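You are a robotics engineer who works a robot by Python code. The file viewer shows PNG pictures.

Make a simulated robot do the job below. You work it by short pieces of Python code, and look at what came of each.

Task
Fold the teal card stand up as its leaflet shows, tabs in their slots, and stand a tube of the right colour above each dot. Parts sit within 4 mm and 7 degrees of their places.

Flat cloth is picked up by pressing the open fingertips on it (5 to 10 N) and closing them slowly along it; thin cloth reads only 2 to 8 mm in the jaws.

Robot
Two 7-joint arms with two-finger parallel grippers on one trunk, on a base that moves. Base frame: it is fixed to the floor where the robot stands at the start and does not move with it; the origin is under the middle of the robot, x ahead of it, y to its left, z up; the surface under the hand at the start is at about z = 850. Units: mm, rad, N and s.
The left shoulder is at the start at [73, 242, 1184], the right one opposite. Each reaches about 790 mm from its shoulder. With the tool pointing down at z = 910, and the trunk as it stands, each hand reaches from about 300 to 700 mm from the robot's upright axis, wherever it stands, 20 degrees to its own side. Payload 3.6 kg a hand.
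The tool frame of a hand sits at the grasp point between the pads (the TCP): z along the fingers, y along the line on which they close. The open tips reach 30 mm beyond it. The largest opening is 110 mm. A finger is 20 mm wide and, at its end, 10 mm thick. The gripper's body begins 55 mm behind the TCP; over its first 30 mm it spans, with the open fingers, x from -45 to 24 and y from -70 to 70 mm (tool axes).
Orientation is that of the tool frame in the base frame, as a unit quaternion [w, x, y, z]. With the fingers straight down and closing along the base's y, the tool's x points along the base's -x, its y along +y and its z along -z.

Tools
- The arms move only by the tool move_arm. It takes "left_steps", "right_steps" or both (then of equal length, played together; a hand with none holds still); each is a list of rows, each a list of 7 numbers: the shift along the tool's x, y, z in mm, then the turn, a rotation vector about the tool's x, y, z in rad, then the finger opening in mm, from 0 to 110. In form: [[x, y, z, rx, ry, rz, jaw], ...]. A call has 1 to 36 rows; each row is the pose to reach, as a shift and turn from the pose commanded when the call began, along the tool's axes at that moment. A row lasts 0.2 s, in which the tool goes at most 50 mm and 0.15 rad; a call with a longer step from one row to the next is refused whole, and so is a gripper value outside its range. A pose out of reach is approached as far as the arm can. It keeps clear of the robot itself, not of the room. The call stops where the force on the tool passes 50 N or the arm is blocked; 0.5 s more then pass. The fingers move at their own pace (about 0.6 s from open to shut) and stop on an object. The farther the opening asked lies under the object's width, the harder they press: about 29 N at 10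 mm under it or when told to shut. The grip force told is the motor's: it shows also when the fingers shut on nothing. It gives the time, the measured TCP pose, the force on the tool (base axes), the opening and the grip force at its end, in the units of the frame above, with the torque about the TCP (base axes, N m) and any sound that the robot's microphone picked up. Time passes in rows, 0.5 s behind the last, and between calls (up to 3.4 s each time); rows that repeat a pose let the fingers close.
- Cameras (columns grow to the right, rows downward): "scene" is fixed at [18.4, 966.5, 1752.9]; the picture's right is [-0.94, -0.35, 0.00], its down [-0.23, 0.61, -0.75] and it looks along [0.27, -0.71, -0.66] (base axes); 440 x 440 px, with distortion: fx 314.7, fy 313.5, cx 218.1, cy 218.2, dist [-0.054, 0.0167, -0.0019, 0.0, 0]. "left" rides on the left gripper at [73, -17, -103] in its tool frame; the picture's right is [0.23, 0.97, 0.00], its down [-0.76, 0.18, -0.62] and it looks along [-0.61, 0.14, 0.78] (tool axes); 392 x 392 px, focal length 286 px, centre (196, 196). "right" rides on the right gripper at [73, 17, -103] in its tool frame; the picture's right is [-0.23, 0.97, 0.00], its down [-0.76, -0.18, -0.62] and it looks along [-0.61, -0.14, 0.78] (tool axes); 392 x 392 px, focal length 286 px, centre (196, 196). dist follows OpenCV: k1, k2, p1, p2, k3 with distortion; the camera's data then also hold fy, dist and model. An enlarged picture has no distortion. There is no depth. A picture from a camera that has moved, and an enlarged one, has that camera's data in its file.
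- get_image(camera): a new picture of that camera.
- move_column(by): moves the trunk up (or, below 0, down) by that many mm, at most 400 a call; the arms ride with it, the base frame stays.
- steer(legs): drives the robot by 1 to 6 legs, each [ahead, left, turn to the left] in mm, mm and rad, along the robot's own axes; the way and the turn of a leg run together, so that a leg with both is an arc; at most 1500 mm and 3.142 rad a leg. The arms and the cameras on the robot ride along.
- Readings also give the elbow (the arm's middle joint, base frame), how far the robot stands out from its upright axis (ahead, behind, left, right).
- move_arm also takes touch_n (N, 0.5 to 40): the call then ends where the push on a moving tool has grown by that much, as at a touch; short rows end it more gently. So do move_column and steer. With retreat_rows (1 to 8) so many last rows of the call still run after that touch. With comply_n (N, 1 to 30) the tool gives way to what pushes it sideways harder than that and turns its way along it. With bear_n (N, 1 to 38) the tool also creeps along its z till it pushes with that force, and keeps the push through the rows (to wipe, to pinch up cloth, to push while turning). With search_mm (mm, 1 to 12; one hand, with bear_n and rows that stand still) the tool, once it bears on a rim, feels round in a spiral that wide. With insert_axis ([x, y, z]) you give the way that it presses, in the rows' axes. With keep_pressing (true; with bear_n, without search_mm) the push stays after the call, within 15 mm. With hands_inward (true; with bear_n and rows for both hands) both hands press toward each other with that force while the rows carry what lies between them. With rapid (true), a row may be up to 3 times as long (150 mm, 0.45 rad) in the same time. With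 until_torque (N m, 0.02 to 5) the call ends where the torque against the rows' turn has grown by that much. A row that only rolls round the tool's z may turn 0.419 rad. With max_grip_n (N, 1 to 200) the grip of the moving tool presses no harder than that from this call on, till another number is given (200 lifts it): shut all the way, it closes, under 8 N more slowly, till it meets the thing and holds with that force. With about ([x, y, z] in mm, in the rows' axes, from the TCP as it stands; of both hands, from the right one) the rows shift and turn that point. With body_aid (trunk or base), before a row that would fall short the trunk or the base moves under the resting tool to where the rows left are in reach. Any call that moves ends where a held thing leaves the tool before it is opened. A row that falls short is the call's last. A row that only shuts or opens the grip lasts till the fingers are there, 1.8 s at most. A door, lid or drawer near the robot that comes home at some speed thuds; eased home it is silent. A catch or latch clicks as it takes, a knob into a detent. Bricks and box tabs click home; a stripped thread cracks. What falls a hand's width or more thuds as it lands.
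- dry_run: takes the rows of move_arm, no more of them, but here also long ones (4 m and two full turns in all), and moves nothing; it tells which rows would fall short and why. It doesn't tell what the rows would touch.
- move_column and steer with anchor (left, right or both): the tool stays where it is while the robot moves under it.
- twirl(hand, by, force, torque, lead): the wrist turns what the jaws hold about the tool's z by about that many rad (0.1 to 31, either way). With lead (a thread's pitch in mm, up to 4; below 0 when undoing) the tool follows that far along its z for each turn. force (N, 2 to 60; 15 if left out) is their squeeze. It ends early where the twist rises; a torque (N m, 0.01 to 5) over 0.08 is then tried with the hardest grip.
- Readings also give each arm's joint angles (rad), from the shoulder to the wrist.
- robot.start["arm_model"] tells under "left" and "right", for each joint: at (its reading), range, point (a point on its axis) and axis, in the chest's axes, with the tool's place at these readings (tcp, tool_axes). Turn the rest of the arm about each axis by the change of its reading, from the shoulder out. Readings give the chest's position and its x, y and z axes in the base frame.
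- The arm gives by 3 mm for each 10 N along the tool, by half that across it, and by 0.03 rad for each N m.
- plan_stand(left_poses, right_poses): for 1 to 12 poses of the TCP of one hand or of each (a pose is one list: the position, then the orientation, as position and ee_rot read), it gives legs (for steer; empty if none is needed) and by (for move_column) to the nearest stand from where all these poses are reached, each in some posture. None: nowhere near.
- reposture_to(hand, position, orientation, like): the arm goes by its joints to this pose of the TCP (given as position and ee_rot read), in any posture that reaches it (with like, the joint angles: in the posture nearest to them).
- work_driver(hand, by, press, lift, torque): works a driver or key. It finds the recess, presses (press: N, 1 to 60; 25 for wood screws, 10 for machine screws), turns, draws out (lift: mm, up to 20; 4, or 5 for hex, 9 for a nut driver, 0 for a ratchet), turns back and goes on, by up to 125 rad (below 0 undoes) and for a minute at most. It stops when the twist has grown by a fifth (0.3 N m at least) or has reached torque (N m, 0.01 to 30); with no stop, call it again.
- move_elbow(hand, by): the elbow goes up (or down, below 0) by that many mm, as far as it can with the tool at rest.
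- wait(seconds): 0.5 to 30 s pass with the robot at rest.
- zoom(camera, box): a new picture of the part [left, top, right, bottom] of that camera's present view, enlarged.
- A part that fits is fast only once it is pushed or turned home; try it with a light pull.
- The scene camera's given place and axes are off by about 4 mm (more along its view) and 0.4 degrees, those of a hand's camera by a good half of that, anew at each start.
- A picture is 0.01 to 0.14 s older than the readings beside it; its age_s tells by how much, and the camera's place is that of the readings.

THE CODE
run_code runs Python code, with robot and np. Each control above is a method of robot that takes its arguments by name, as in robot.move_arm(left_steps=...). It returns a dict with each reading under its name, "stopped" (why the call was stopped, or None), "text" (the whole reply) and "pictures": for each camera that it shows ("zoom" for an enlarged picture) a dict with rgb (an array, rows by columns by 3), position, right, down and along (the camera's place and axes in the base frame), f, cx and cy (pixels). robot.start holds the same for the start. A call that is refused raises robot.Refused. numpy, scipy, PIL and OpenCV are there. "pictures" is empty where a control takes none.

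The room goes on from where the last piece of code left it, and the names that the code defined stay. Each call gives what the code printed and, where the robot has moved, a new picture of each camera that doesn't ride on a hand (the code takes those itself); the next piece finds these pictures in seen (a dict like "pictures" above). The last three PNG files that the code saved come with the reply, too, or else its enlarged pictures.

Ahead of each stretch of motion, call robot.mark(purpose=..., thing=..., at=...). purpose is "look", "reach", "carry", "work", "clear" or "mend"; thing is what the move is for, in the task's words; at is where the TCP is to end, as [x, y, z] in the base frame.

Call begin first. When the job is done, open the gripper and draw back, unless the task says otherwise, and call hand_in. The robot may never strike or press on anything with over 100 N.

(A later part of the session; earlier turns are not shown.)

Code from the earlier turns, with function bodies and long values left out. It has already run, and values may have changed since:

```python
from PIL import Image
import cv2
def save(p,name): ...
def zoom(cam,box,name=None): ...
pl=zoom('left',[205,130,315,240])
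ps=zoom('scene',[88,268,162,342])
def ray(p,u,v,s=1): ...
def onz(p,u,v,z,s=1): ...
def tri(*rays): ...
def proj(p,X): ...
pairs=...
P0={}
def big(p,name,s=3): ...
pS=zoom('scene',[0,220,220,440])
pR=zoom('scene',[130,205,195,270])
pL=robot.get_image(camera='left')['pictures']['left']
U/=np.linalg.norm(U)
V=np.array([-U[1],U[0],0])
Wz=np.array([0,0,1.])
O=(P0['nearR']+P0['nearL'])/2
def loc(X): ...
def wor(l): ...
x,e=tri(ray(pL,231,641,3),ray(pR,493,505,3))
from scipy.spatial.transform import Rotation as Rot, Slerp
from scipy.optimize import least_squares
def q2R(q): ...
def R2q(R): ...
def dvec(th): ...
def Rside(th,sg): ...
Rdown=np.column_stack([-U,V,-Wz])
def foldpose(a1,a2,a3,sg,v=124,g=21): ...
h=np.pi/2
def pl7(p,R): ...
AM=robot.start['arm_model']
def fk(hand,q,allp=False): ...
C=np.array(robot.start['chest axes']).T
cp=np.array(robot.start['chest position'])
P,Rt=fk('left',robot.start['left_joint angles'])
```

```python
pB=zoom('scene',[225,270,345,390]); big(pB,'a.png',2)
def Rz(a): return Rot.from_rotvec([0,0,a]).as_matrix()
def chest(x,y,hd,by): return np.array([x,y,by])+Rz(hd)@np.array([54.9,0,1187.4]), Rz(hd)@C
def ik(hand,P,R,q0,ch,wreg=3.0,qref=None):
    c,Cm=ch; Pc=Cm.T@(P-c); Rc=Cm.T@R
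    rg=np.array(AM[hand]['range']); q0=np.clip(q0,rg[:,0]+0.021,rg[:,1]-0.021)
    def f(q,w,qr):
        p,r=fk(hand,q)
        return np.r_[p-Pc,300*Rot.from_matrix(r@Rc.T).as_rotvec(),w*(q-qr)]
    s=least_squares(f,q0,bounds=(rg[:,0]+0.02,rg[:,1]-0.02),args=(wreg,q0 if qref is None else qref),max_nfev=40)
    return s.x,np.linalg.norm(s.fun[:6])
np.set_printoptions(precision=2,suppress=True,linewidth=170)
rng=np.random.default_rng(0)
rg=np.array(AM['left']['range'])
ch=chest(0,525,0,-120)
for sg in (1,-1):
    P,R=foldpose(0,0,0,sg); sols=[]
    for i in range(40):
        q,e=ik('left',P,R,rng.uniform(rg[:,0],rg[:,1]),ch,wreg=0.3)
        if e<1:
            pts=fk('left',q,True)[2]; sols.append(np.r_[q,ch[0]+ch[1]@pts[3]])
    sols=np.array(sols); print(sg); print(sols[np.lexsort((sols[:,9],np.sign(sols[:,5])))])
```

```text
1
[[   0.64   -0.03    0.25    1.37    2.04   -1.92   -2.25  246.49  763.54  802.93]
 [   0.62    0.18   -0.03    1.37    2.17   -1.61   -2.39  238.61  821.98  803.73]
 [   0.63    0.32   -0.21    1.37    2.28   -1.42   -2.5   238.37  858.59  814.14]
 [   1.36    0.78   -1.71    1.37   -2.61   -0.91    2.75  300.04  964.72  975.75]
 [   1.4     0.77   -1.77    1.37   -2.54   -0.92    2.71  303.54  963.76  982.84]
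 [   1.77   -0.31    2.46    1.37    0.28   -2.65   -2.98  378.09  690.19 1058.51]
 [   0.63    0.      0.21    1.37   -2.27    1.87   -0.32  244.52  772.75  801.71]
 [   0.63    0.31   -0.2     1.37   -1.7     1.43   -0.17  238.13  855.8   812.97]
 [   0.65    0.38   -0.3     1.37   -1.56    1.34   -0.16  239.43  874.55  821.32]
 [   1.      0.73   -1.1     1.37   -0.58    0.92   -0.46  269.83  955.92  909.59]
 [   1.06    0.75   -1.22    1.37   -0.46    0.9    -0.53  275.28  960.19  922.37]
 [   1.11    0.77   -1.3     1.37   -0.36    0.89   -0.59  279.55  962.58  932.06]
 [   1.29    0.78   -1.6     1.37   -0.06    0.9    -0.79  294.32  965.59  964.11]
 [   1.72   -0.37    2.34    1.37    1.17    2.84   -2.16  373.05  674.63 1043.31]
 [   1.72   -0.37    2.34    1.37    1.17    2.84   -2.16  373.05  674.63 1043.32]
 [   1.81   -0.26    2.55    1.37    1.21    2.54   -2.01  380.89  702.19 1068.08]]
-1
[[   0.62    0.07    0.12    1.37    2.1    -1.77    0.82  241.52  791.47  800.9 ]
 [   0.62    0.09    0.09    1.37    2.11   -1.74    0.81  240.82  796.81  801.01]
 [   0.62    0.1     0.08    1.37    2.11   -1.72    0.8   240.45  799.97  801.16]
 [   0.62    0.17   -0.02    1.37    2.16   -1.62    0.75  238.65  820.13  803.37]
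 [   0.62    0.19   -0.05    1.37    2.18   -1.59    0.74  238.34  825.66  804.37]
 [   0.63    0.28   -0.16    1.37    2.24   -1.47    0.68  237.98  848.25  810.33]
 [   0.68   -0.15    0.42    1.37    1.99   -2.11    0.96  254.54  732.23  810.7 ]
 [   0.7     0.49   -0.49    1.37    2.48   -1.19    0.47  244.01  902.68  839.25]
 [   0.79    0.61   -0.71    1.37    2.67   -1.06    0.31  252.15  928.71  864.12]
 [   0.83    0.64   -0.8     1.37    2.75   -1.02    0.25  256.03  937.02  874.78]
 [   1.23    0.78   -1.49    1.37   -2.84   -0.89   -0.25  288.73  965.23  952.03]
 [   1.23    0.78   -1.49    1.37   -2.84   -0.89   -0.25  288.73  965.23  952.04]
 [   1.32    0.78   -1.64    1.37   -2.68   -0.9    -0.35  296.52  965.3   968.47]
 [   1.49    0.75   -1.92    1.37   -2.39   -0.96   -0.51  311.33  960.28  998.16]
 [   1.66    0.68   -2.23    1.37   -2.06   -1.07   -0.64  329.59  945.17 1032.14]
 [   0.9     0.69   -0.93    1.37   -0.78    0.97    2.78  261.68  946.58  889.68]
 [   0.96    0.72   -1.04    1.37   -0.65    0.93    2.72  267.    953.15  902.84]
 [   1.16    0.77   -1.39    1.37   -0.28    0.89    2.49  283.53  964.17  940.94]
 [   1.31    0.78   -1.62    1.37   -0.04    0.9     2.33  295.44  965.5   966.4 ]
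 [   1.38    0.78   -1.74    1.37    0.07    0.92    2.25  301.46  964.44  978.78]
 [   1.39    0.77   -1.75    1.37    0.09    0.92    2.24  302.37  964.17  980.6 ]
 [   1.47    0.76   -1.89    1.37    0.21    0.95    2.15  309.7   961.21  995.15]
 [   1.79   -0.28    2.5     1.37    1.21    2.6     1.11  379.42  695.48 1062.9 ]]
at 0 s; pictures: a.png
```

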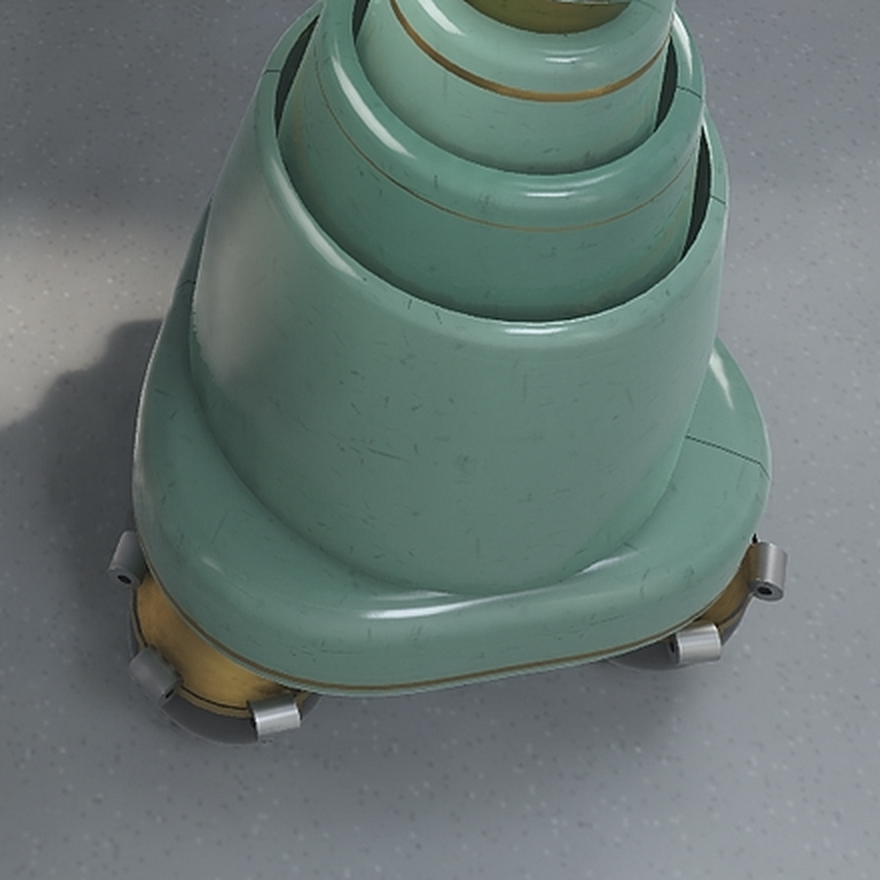

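```python
def foldangles(n=6):
    return [(0,0,h*i/n) for i in range(n+1)]+[(0,h*i/n,h) for i in range(1,n+1)]+[(h*i/n,h,h) for i in range(1,n+1)]
qR0=np.array(robot.start['right_joint angles']);qL0=np.array(robot.start['left_joint angles'])
for st in [(35,520,0,0),(40,470,0,0),(50,420,0,0)]:
    ch=chest(*st); print(st)
    q=np.array([1.1,0.7,-1.5,1.1,-0.1,0.9,2.4])
    for i,a in enumerate(foldangles()):
        q,e=ik('left',*foldpose(*a,-1),q,ch)
        if i%6==0: print(' L',q,round(e,1),ch[0]+ch[1]@fk('left',q,True)[2][3])
    q,e=ik('left',*foldpose(h,h,h,-1,v=70),q,ch);print(' L',q,round(e,1))
    q=qR0
    for l,yaw in [([2,-17,100],0),([2,-17,32],0),([2,35,32],0),([2,-120,130],0),([0,-276,100],0),([105,-272,100],0),([105,-272,170],0),([70,-120,170],0.8),([45,44,170],h),([45,44,90],h),([45,-44,90],h),([45,-44,170],0),([45,44,170],-h),([45,44,90],-h),([45,-44,90],-h)]:
        q,e=ik('right',wor(l),Rz(yaw)@Rdown,q,ch);print(' R',l,round(yaw,1),q,round(e,1),ch[0]+ch[1]@fk('right',q,True)[2][3])
```

```text
(35, 520, 0, 0)
 L [ 0.99  0.67 -1.48  1.14 -0.19  1.07  2.13] 0.0 [ 307.06  933.34 1012.85]
 L [ 0.79  0.72 -1.12  1.34 -0.51  0.96  0.81] 0.0 [269.16 947.6  989.79]
 L [ 0.45  0.77 -0.78  1.73 -0.83  0.79 -0.44] 0.0 [199.74 965.02 964.27]
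 L [ 0.11  0.66 -0.54  1.86 -1.14  0.85 -1.95] 0.0 [124.14 940.53 927.93]
 L [ 0.21  0.55 -0.65  1.83 -1.23  0.75 -1.84] 0.0
 R [2, -17, 100] 0 [ 1.81  0.4  -1.81  2.01 -2.06  1.61 -2.26] 0.0 [ 407.35  183.67 1203.91]
 R [2, -17, 32] 0 [ 1.67  0.37 -1.89  1.95 -2.18  1.51 -2.22] 0.0 [ 409.18  190.62 1161.63]
 R [2, 35, 32] 0 [ 1.65  0.22 -1.87  1.87 -2.18  1.54 -2.15] 0.0 [ 418.57  238.37 1154.91]
 R [2, -120, 130] 0 [ 1.91  0.71 -1.84  2.08 -2.01  1.65 -2.53] 0.0 [ 361.14   96.09 1224.42]
 R [0, -276, 100] 0 [ 1.94  1.05 -2.    1.94 -2.01  1.57 -2.98] 0.0 [ 285.03   20.23 1212.3 ]
 R [105, -272, 100] 0 [ 2.12  0.64 -2.36  1.56 -1.58  1.23 -2.98] 18.0 [ 358.95  108.36 1268.35]
 R [105, -272, 170] 0 [ 2.27  0.66 -2.35  1.63 -1.57  1.34 -2.98] 31.6 [ 340.31  103.09 1303.62]
 R [70, -120, 170] 0.8 [ 2.41  0.36 -2.4   2.04 -1.57  0.97 -2.98] 70.5 [ 353.06  187.61 1359.45]
 R [45, 44, 170] 1.6 [ 2.59 -0.16 -2.41  2.15 -1.57  0.44 -2.98] 108.2 [ 322.55  346.78 1403.7 ]
 R [45, 44, 90] 1.6 [ 2.44 -0.28 -2.53  2.04 -1.57  0.35 -2.98] 79.5 [ 347.26  380.06 1361.13]
 R [45, -44, 90] 1.6 [ 2.38 -0.02 -2.55  2.15 -1.86  0.53 -2.98] 84.3 [ 370.48  300.25 1356.26]
 R [45, -44, 170] 0 [ 2.44  0.18 -2.36  1.86 -1.18  1.06 -2.53] 0.0 [ 356.89  242.15 1373.25]
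 R [45, 44, 170] -1.6 [ 2.61 -0.25 -2.5   1.74 -0.57  0.87 -1.14] 0.1 [ 314.03  371.22 1402.81]
 R [45, 44, 90] -1.6 [ 2.41 -0.3  -2.55  1.73 -0.7   0.69 -0.95] 0.0 [ 350.39  384.41 1354.16]
 R [45, -44, 90] -1.6 [ 2.35  0.02 -2.55  1.85 -1.07  0.75 -0.88] 0.0 [ 375.95  288.48 1348.8 ]
(40, 470, 0, 0)
 L [ 0.99  0.75 -1.49  1.11 -0.22  1.21  2.09] 0.0 [ 301.62  902.74 1021.88]
 L [ 0.79  0.81 -1.13  1.31 -0.49  1.09  0.74] 0.0 [ 263.63  919.31 1003.89]
 L [ 0.42  0.89 -0.75  1.71 -0.73  0.91 -0.57] 0.0 [191.52 940.69 985.45]
 L [ 0.05  0.76 -0.46  1.85 -1.03  0.95 -2.07] 0.0 [116.05 916.64 947.81]
 L [ 0.15  0.66 -0.57  1.84 -1.12  0.84 -1.95] 0.0
 R [2, -17, 100] 0 [ 1.79  0.24 -1.79  1.9  -2.05  1.62 -2.21] 0.0 [ 423.74  182.37 1201.3 ]
 R [2, -17, 32] 0 [ 1.66  0.21 -1.88  1.85 -2.16  1.52 -2.17] 0.0 [ 423.97  188.99 1158.43]
 R [2, 35, 32] 0 [ 1.64  0.06 -1.86  1.74 -2.16  1.55 -2.13] 0.0 [ 425.71  237.8  1152.39]
 R [2, -120, 130] 0 [ 1.89  0.56 -1.81  2.03 -2.    1.64 -2.42] 0.0 [ 391.44   87.68 1224.68]
 R [0, -276, 100] 0 [ 1.9   0.95 -1.95  1.99 -2.03  1.57 -2.83] 0.0 [ 317.22   -9.06 1211.37]
 R [105, -272, 100] 0 [ 2.02  0.59 -2.2   1.51 -1.65  1.35 -2.98] 1.1 [ 379.69   75.13 1250.25]
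 R [105, -272, 170] 0 [ 2.21  0.58 -2.25  1.58 -1.57  1.42 -2.98] 13.5 [ 363.44   74.97 1297.02]
 R [70, -120, 170] 0.8 [ 2.33  0.29 -2.26  1.96 -1.57  1.08 -2.98] 60.5 [ 374.75  159.13 1344.53]
 R [45, 44, 170] 1.6 [ 2.51 -0.19 -2.28  2.06 -1.57  0.58 -2.98] 113.0 [ 339.1   309.68 1387.08]
 R [45, 44, 90] 1.6 [ 2.38 -0.32 -2.42  1.95 -1.57  0.47 -2.98] 86.9 [ 356.77  343.13 1346.31]
 R [45, -44, 90] 1.6 [ 2.41 -0.17 -2.55  2.07 -1.7   0.42 -2.98] 81.9 [ 364.56  297.16 1360.04]
 R [45, -44, 170] 0 [ 2.46  0.01 -2.36  1.77 -1.03  1.02 -2.52] 0.0 [ 359.29  245.56 1379.18]
 R [45, 44, 170] -1.6 [ 2.61 -0.38 -2.47  1.6  -0.48  0.93 -1.16] 0.1 [ 309.8   360.99 1390.32]
 R [45, 44, 90] -1.6 [ 2.37 -0.38 -2.48  1.59 -0.73  0.79 -0.91] 0.0 [ 353.18  360.87 1337.85]
 R [45, -44, 90] -1.6 [ 2.37 -0.16 -2.55  1.76 -0.87  0.72 -0.92] 0.0 [ 371.87  293.58 1350.57]
(50, 420, 0, 0)
 L [ 0.99  0.82 -1.5   1.06 -0.27  1.35  2.04] 0.1 [ 299.76  870.01 1030.07]
 L [ 0.78  0.9  -1.15  1.27 -0.47  1.23  0.66] 0.0 [ 261.78  888.53 1018.16]
 L [ 0.39  1.01 -0.75  1.68 -0.62  1.03 -0.71] 0.0 [ 189.05  914.49 1011.51]
 L [-0.02  0.88 -0.4   1.82 -0.9   1.05 -2.22] 0.0 [115.36 894.08 974.86]
 L [ 0.08  0.78 -0.51  1.84 -0.98  0.92 -2.1 ] 0.0
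 R [2, -17, 100] 0 [ 1.78  0.08 -1.77  1.79 -2.04  1.63 -2.17] 0.0 [ 437.19  181.96 1198.84]
 R [2, -17, 32] 0 [ 1.65  0.06 -1.87  1.73 -2.14  1.53 -2.13] 0.0 [ 436.02  188.24 1155.69]
 R [2, 35, 32] 0 [ 1.63 -0.1  -1.85  1.6  -2.13  1.55 -2.11] 0.0 [ 429.93  237.36 1150.17]
 R [2, -120, 130] 0 [ 1.87  0.4  -1.78  1.98 -2.    1.65 -2.32] 0.0 [ 420.09   82.74 1223.9 ]
 R [0, -276, 100] 0 [ 1.89  0.83 -1.93  2.02 -2.03  1.56 -2.67] 0.0 [ 354.33  -32.61 1213.33]
 R [105, -272, 100] 0 [ 1.83  0.57 -1.89  1.54 -1.93  1.58 -2.91] 0.0 [ 401.01   33.14 1207.89]
 R [105, -272, 170] 0 [ 1.97  0.58 -1.87  1.55 -1.87  1.71 -2.98] 0.0 [ 394.23   31.5  1246.12]
 R [70, -120, 170] 0.8 [ 2.26  0.21 -2.15  1.87 -1.57  1.17 -2.98] 50.2 [ 398.34  136.88 1330.77]
 R [45, 44, 170] 1.6 [ 2.45 -0.25 -2.18  1.95 -1.57  0.69 -2.98] 117.1 [ 355.74  278.73 1370.33]
 R [45, 44, 90] 1.6 [ 2.33 -0.37 -2.32  1.85 -1.57  0.58 -2.98] 93.4 [ 367.71  310.72 1330.67]
 R [45, -44, 90] 1.6 [ 2.42 -0.29 -2.51  2.   -1.57  0.37 -2.98] 84.7 [ 364.12  284.01 1356.21]
 R [45, -44, 170] 0 [ 2.46 -0.14 -2.33  1.68 -0.94  1.02 -2.51] 0.0 [ 363.73  241.06 1376.69]
 R [45, 44, 170] -1.6 [ 2.46 -0.38 -2.29  1.46 -0.79  1.09 -0.95] 0.1 [ 344.    314.49 1361.57]
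 R [45, 44, 90] -1.6 [ 2.22 -0.38 -2.3   1.44 -1.06  1.   -0.75] 0.0 [ 380.63  314.41 1302.4 ]
 R [45, -44, 90] -1.6 [ 2.27 -0.17 -2.38  1.66 -1.1   0.89 -0.76] 0.0 [ 394.64  251.52 1324.93]
at 0 s; pictures: none, as the robot has not moved
```

```python
last=dict(robot.start)
CMD={}
def upd(r,sync=()):
    global last
    for k,v in r.items():
        if k not in('pictures',): last[k]=v
    for hd in sync: CMD[hd]=meas(hd)
def meas(hd): return np.array(last[hd+'_position'],float),q2R(last[hd+'_ee_rot'])
def fl(x): return [float(v) for v in x]
robot.mark(purpose='reach',thing='teal card stand',at=[394,496,1129])
r=robot.steer(legs=[[47,455,0]]); print(r['text']); upd(r,('left','right'))
pr1=robot.get_image(camera='right')['pictures']['right']; big(pr1,'a.png',2)
pl1=robot.get_image(camera='left')['pictures']['left']; big(pl1,'b.png',2)
```

```text
clock: 7.6
left_position: [363.4, 795.5, 1139.6]
left_ee_rot: [0.0, 0.0, 1.0, -0.001]
left_ft_force: [-0.3, 0.7, -0.1]
left_wrist_torque: [0.02, 0.0, 0.03]
left_width: 110.0
left_grasp_force: 0.1
left_joint angles: [0.351, 2.281, -0.009, 2.276, 2.714, -1.55, 0.986]
left_elbow: [107.5, 917.1, 1386.4]
right_position: [393.3, 480.7, 1128.2]
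right_ee_rot: [0.0, 0.0, 1.0, 0.0]
right_ft_force: [0.1, -0.3, -0.6]
right_wrist_torque: [-0.01, -0.03, -0.02]
right_width: 109.8
right_grasp_force: 0.0
right_joint angles: [2.1, 0.112, -1.496, 1.817, -1.801, 1.936, -2.047]
right_elbow: [412.2, 193.6, 1304.6]
trunk travel left (down, up): [-300.0, 463.0]
robot x, y, heading: [47.4, 441.9, -0.003]
stands out: [432.0, 279.0, 557.0, 309.0]
chest position: [99.8, 440.5, 1186.5]
chest axes: [[0.989, 0.0, -0.1479], [0.0, 1.0, -0.0002], [0.1479, 0.0002, 0.989]]
stops so far: 1
stopped in leg 1: the robot was blocked (the scanner: something stands in the base's way); the commanded pose is now the measured one
at 8 s; pictures: scene, a.png, b.png
```

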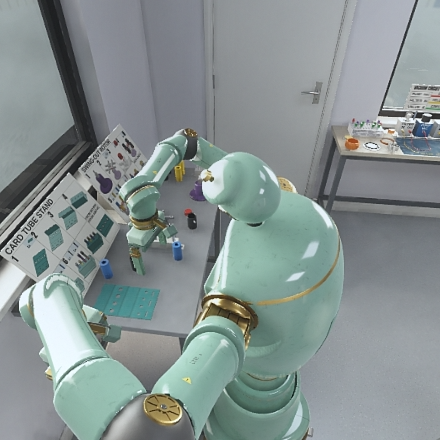

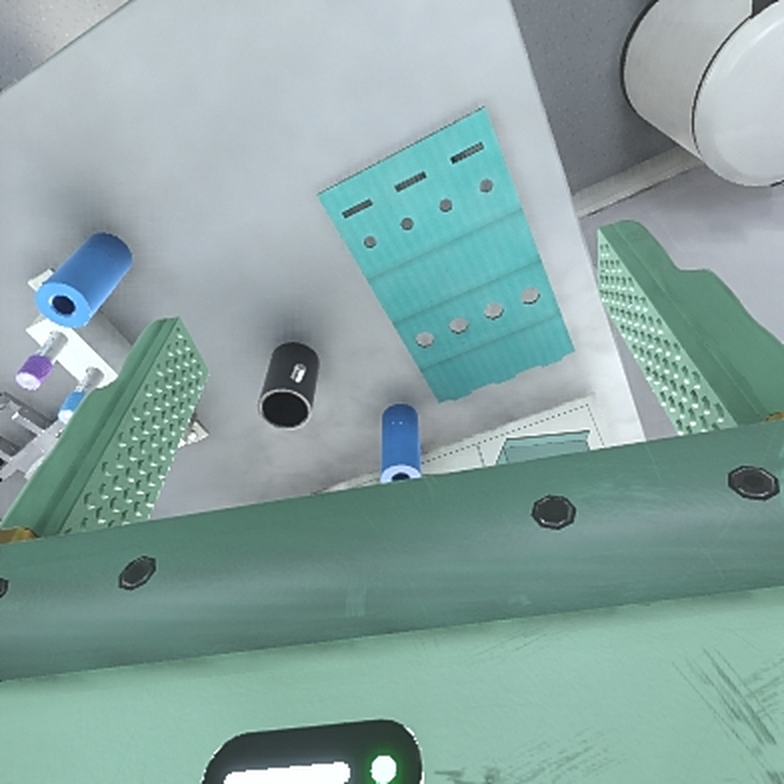

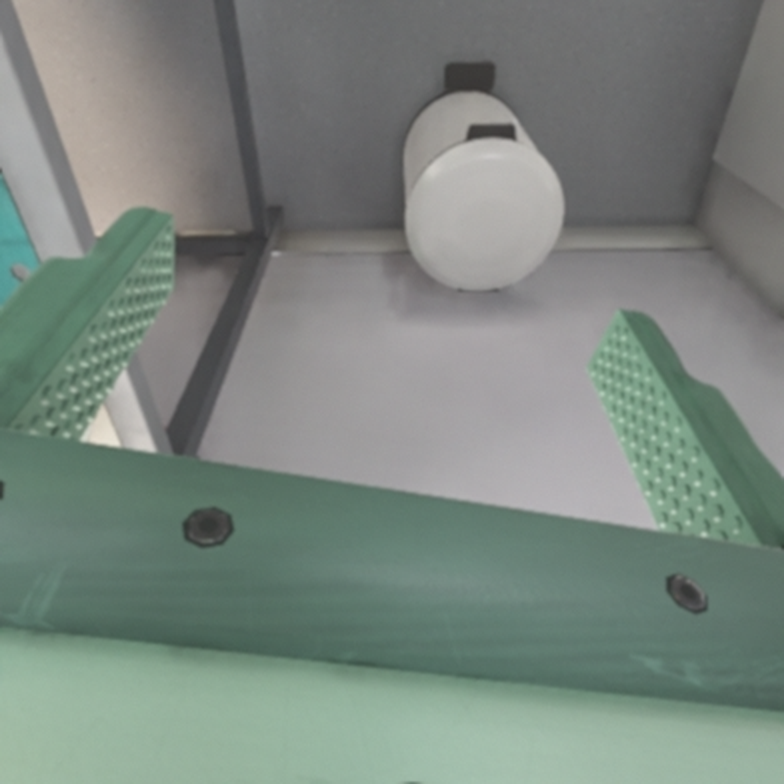

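```python
print('cabinet',loc(onz(pl1,695,225,0,2)),loc(onz(pl1,715,160,100,2)),loc(onz(pl1,765,0,100,2)))
zr=zoom('right',[145,45,305,205]); big(zr,'a.png',3)
def chnow(): return np.array(last['chest position']),np.array(last['chest axes']).T
ch=chnow()
Ppre,Rpre=foldpose(0,0,0,-1,v=185); Ppre=Ppre+np.array([0,0,25])
q1,e=ik('left',Ppre,Rpre,np.array([0.95,0.8,-1.35,1.1,-0.3,1.3,2.2]),ch); print(q1,e,Ppre)
q0=np.array(last['left_joint angles'])
for t in np.linspace(0,1,11):
    P,R,pts=fk('left',q0+(q1-q0)*t,True)
    print(round(t,1),loc(ch[0]+ch[1]@P),'z',(np.array([U,V,Wz])@ch[1]@R)[:,2],'wrist',loc(ch[0]+ch[1]@pts[5]),'elbow',loc(ch[0]+ch[1]@pts[3]))
print(loc(meas('right')[0]))
```

```text
cabinet [ 462.42  995.34 -850.  ] [ 290.37  938.61 -750.  ] [  34.78  935.21 -750.  ]
[ 0.94  0.93 -1.37  1.13 -0.38  1.4   2.11] 0.00875856637371093 [555.02 704.81 876.2 ]
0.0 [ 17.47 319.42 290.07] z [ 0.  0. -1.] wrist [ 17.34 319.34 480.11] elbow [-200.84  500.4   538.7 ]
0.1 [ 98.39 341.68 286.06] z [ 0.29 -0.15 -0.95] wrist [ 43.91 370.93 465.75] elbow [-196.87  527.62  501.73]
0.2 [171.44 375.06 282.96] z [ 0.54 -0.23 -0.81] wrist [ 67.94 418.2  436.38] elbow [-189.55  548.1   461.75]
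0.3 [230.57 409.56 275.11] z [ 0.74 -0.25 -0.62] wrist [ 89.79 456.52 393.81] elbow [-178.8   561.33  420.13]
0.4 [273.88 433.01 259.37] z [ 0.86 -0.26 -0.43] wrist [109.66 482.53 341.17] elbow [-164.74  567.07  378.29]
0.5 [301.79 435.27 235.  ] z [ 0.92 -0.31 -0.25] wrist [127.51 494.35 282.42] elbow [-147.71  565.27  337.62]
0.6 [314.33 411.52 202.54] z [ 0.9  -0.42 -0.1 ] wrist [143.15 491.77 221.73] elbow [-128.24  556.13  299.39]
0.7 [309.71 363.75 163.07] z [ 0.81 -0.59  0.  ] wrist [156.37 476.   162.99] elbow [-107.01  540.05  264.74]
0.8 [285.37 300.84 118.37] z [ 0.62 -0.78  0.05] wrist [167.14 449.35 109.39] elbow [-84.83 517.63 234.59]
0.9 [241.26 236.51  71.35] z [ 0.34 -0.94  0.04] wrist [175.77 414.72  63.29] elbow [-62.56 489.61 209.63]
1.0 [183.01 185.01  26.2 ] z [ 0. -1.  0.] wrist [182.92 375.04  26.18] elbow [-41.12 456.84 190.32]
[-27.84   6.33 278.2 ]
at 8 s; pictures: a.png
```

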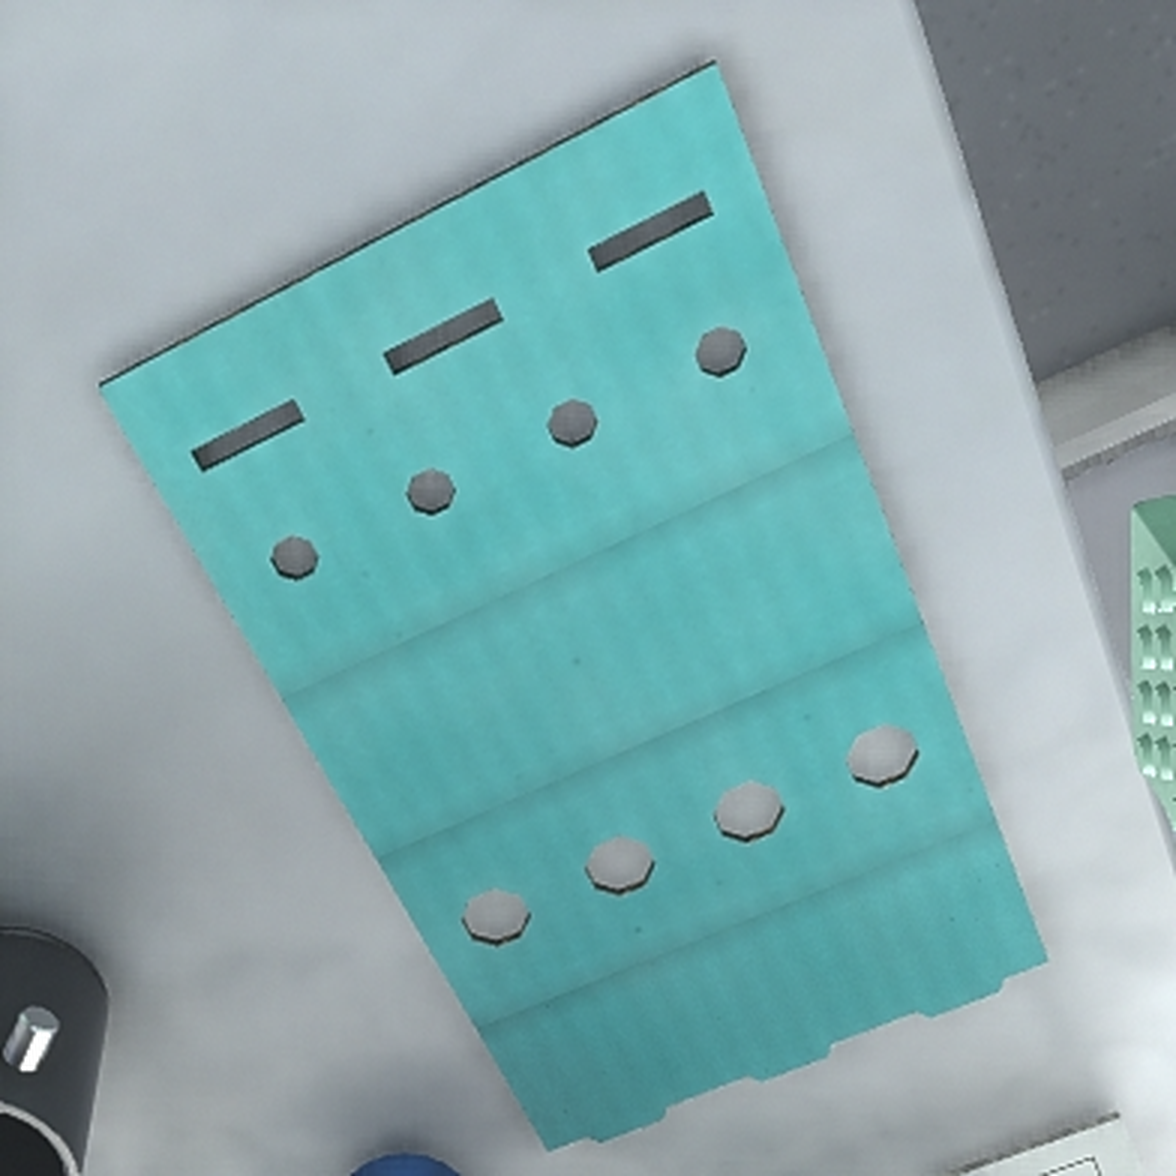

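```python
rp={'nearR':(101,387),'nearL':(717,65),'farR':(550,1151),'farL':(1048,961),'h1':(295,558),'h2':(431,492),'h3':(573,424),'h4':(721,352),'H1':(497,917),'H2':(620,866),'H3':(749,811),'H4':(883,756),'c1R':(284,698),'c1L':(854,435),'c2R':(379,859),'c2L':(923,623),'c3R':(477,1027),'c3L':(997,823)}
for k,uv in rp.items():
    x,e=tri(ray(zr,*uv,3),ray(pl,*pairs[k][0],3)); print(k,loc(onz(zr,*uv,852,3)),loc(x),round(e,1))
robot.mark(purpose='reach',thing='teal card stand',at=fl(Ppre))
try:
    r=robot.reposture_to(hand='left',position=fl(Ppre),orientation=fl(R2q(Rpre)),like=fl(q1)); print(r['text']); upd(r); CMD['left']=(Ppre,Rpre)
    p=robot.get_image(camera='left')['pictures']['left']; big(p,'b.png',2)
except robot.Refused as ex: print('refused',ex)
```

```text
nearR [  1.67 -65.96   2.  ] [ -2.62 -62.15   8.03] 3.3
nearL [ 2.35 52.88  2.  ] [-3.6  55.07 11.04] 4.3
farR [202.6  -66.81   2.  ] [190.03 -61.84  15.01] 2.1
farL [202.75  51.93   2.  ] [185.04  52.82  20.2 ] 3.1
h1 [ 46.43 -50.22   2.  ] [ 40.22 -46.05  10.86] 3.3
h2 [ 46.5  -21.37   2.  ] [ 39.79 -17.69  11.76] 3.5
h3 [46.74  7.46  2.  ] [39.54 10.53 12.44] 3.7
h4 [46.78 36.35  2.  ] [39.22 38.66 13.06] 3.9
H1 [137.84 -50.32   2.  ] [128.15 -45.98  13.51] 2.6
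H2 [138.01 -21.79   2.  ] [127.11 -18.01  15.09] 2.8
H3 [137.84   7.21   2.  ] [126.22  10.05  16.1 ] 3.0
H4 [138.13  36.04   2.  ] [125.66  37.91  16.97] 3.3
c1R [ 71.4  -66.21   2.  ] [ 64.98 -61.96  11.44] 2.5
c1L [72.05 52.6   2.  ] [62.92 54.23 15.  ] 3.8
c2R [113.39 -66.32   2.  ] [105.31 -61.87  12.71] 2.2
c2L [113.71  52.33   2.  ] [102.56  53.52  16.76] 3.2
c3R [162.35 -66.66   2.  ] [151.75 -61.89  14.67] 1.9
c3L [163.93  52.11   2.  ] [149.77  53.13  18.05] 3.1
clock: 12.1
left_position: [556.3, 705.0, 875.8]
left_ee_rot: [-0.087, 0.089, -0.701, 0.702]
left_ft_force: [1.3, -0.9, -0.3]
left_wrist_torque: [0.0, 0.02, -0.01]
left_width: 110.0
left_grasp_force: 0.1
left_joint angles: [0.934, 0.932, -1.363, 1.134, -0.372, 1.393, 2.11]
left_elbow: [274.0, 914.8, 1040.3]
right_position: [393.5, 480.7, 1128.1]
right_ee_rot: [0.0, 0.0, 1.0, 0.0]
right_ft_force: [-0.4, -0.5, 0.1]
right_wrist_torque: [-0.01, -0.02, 0.01]
right_width: 109.8
right_grasp_force: 0.1
right_joint angles: [2.101, 0.112, -1.497, 1.817, -1.799, 1.934, -2.047]
right_elbow: [411.2, 190.8, 1301.8]
trunk travel left (down, up): [-300.0, 463.0]
robot x, y, heading: [47.4, 441.9, -0.003]
stands out: [538.0, 279.0, 542.0, 309.0]
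chest position: [99.9, 440.5, 1186.6]
chest axes: [[0.989, 0.0, -0.1479], [0.0, 1.0, -0.0002], [0.1479, 0.0002, 0.989]]
stops so far: 1
at 12 s; pictures: scene, b.png
```

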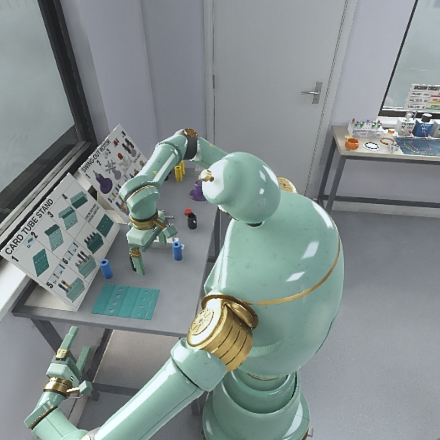

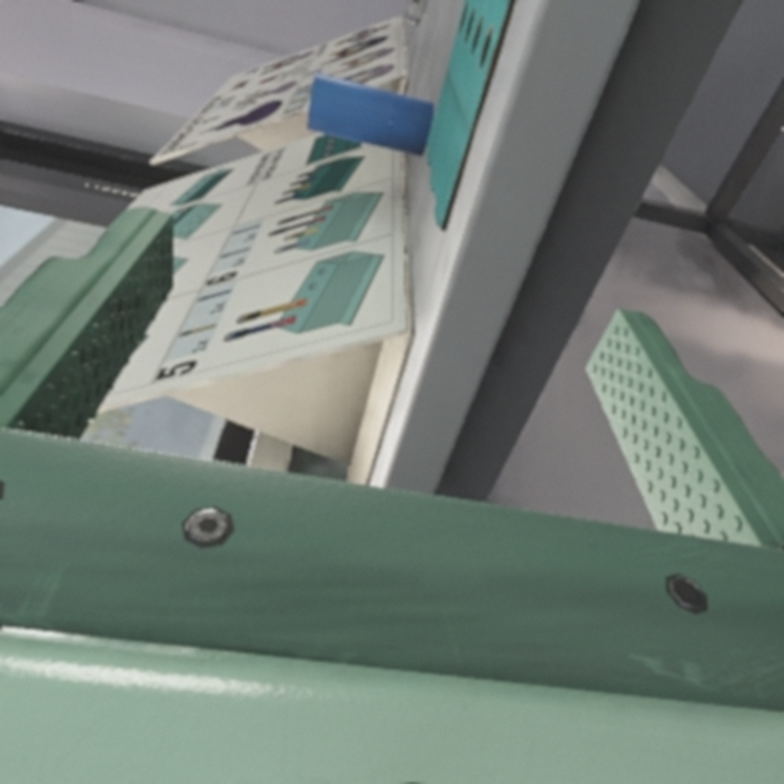

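```python
def tips(hd,wd=None):
    P,R=meas(hd); w=(last[hd+'_width'] if wd is None else wd)/2
    return [P+R@np.array([sx*10,sy*(w+t),30]) for sy in(-1,1) for sx,t in((-1,0),(1,0),(1,10),(-1,10))]
def overlay(p,pts,s=3,col=(255,0,0),lines=()):
    im=np.array(Image.fromarray(p['rgb']).resize((p['rgb'].shape[1]*s,p['rgb'].shape[0]*s),Image.LANCZOS))
    for X in pts:
        u,v=proj(p,X)*s; cv2.circle(im,(int(round(u)),int(round(v))),3,col,-1)
    for A,B in lines:
        a=proj(p,A)*s;b=proj(p,B)*s; cv2.line(im,(int(round(a[0])),int(round(a[1]))),(int(round(b[0])),int(round(b[1]))),col,1,cv2.LINE_AA)
    return im
def sv(im,name): Image.fromarray(im).save(name)
s1=zoom('scene',[45,315,115,385]); s2=zoom('scene',[115,215,185,285])
sv(np.hstack([overlay(s1,tips('left'),2),overlay(s2,tips('right'),2)]),'a.png')
pl2=robot.get_image(camera='left')['pictures']['left']; pr2=robot.get_image(camera='right')['pictures']['right']
sv(np.hstack([overlay(pl2,tips('left')+[wor([201.5,60,2]),wor([137,43.7,2])],2),overlay(pr2,tips('right'),2)]),'b.png')
zl2=zoom('left',[175,0,305,130]); big(zl2,'c.png')
```

```text
at 12 s; pictures: a.png, b.png, c.png
```

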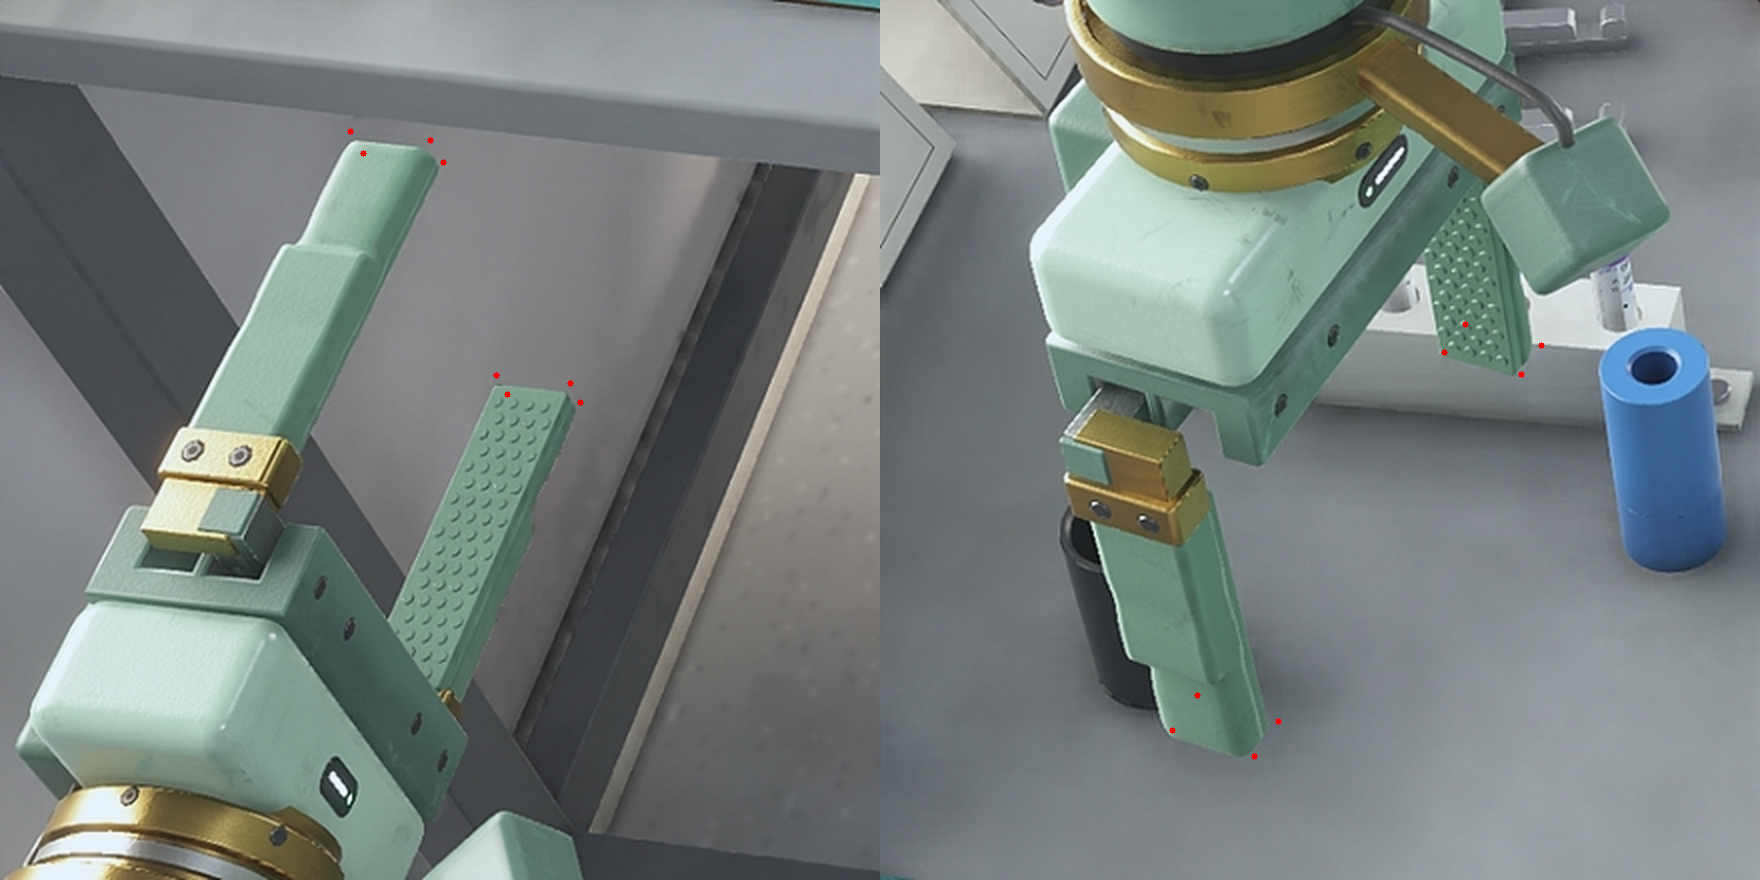

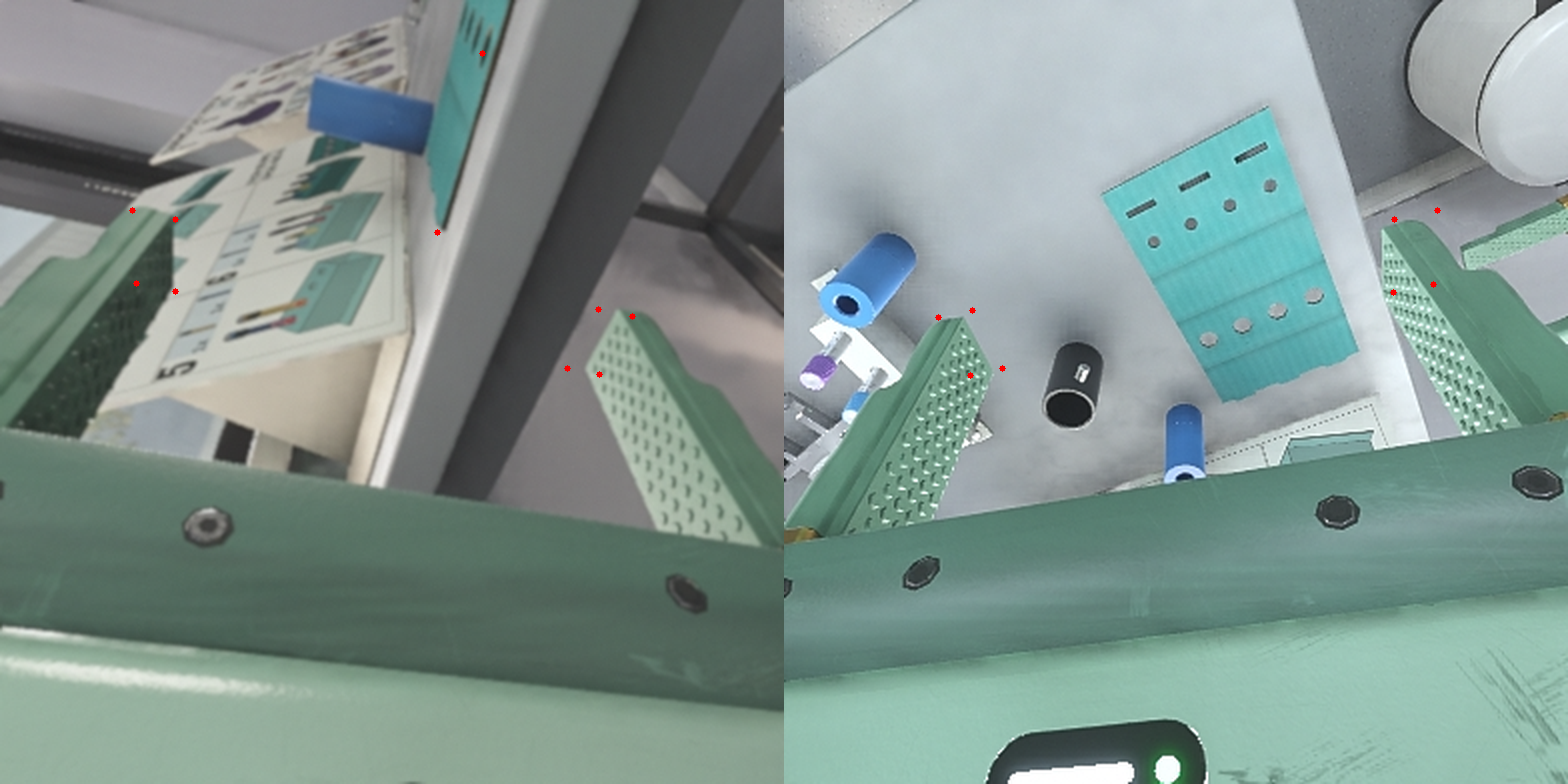

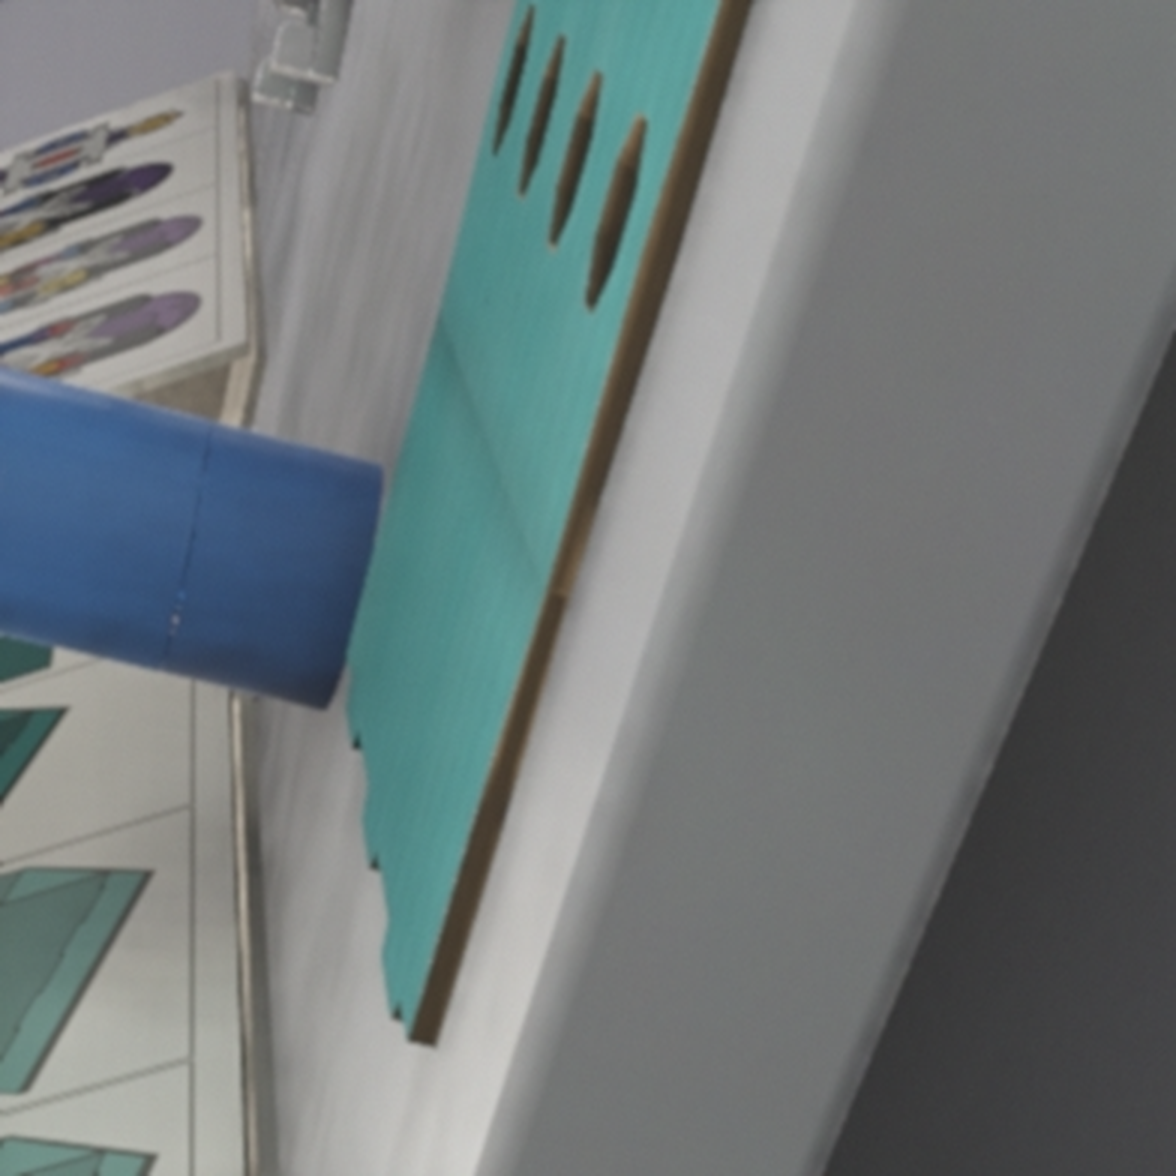

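```python
fz={}
fz['l-']=zoom('left',[55,95,115,155]); fz['l+']=zoom('left',[280,140,340,200])
fz['r-']=zoom('right',[60,145,120,205]); fz['r+']=zoom('right',[290,95,350,155])
def up(p,s=2): return overlay(p,[],s)
sv(np.vstack([np.hstack([up(fz['l-']),up(fz['l+'])]),np.hstack([up(fz['r-']),up(fz['r+'])])]),'a.png')
zr3=zoom('right',[0,110,110,220]); big(zr3,'b.png')
```

```text
at 12 s; pictures: a.png, b.png
```

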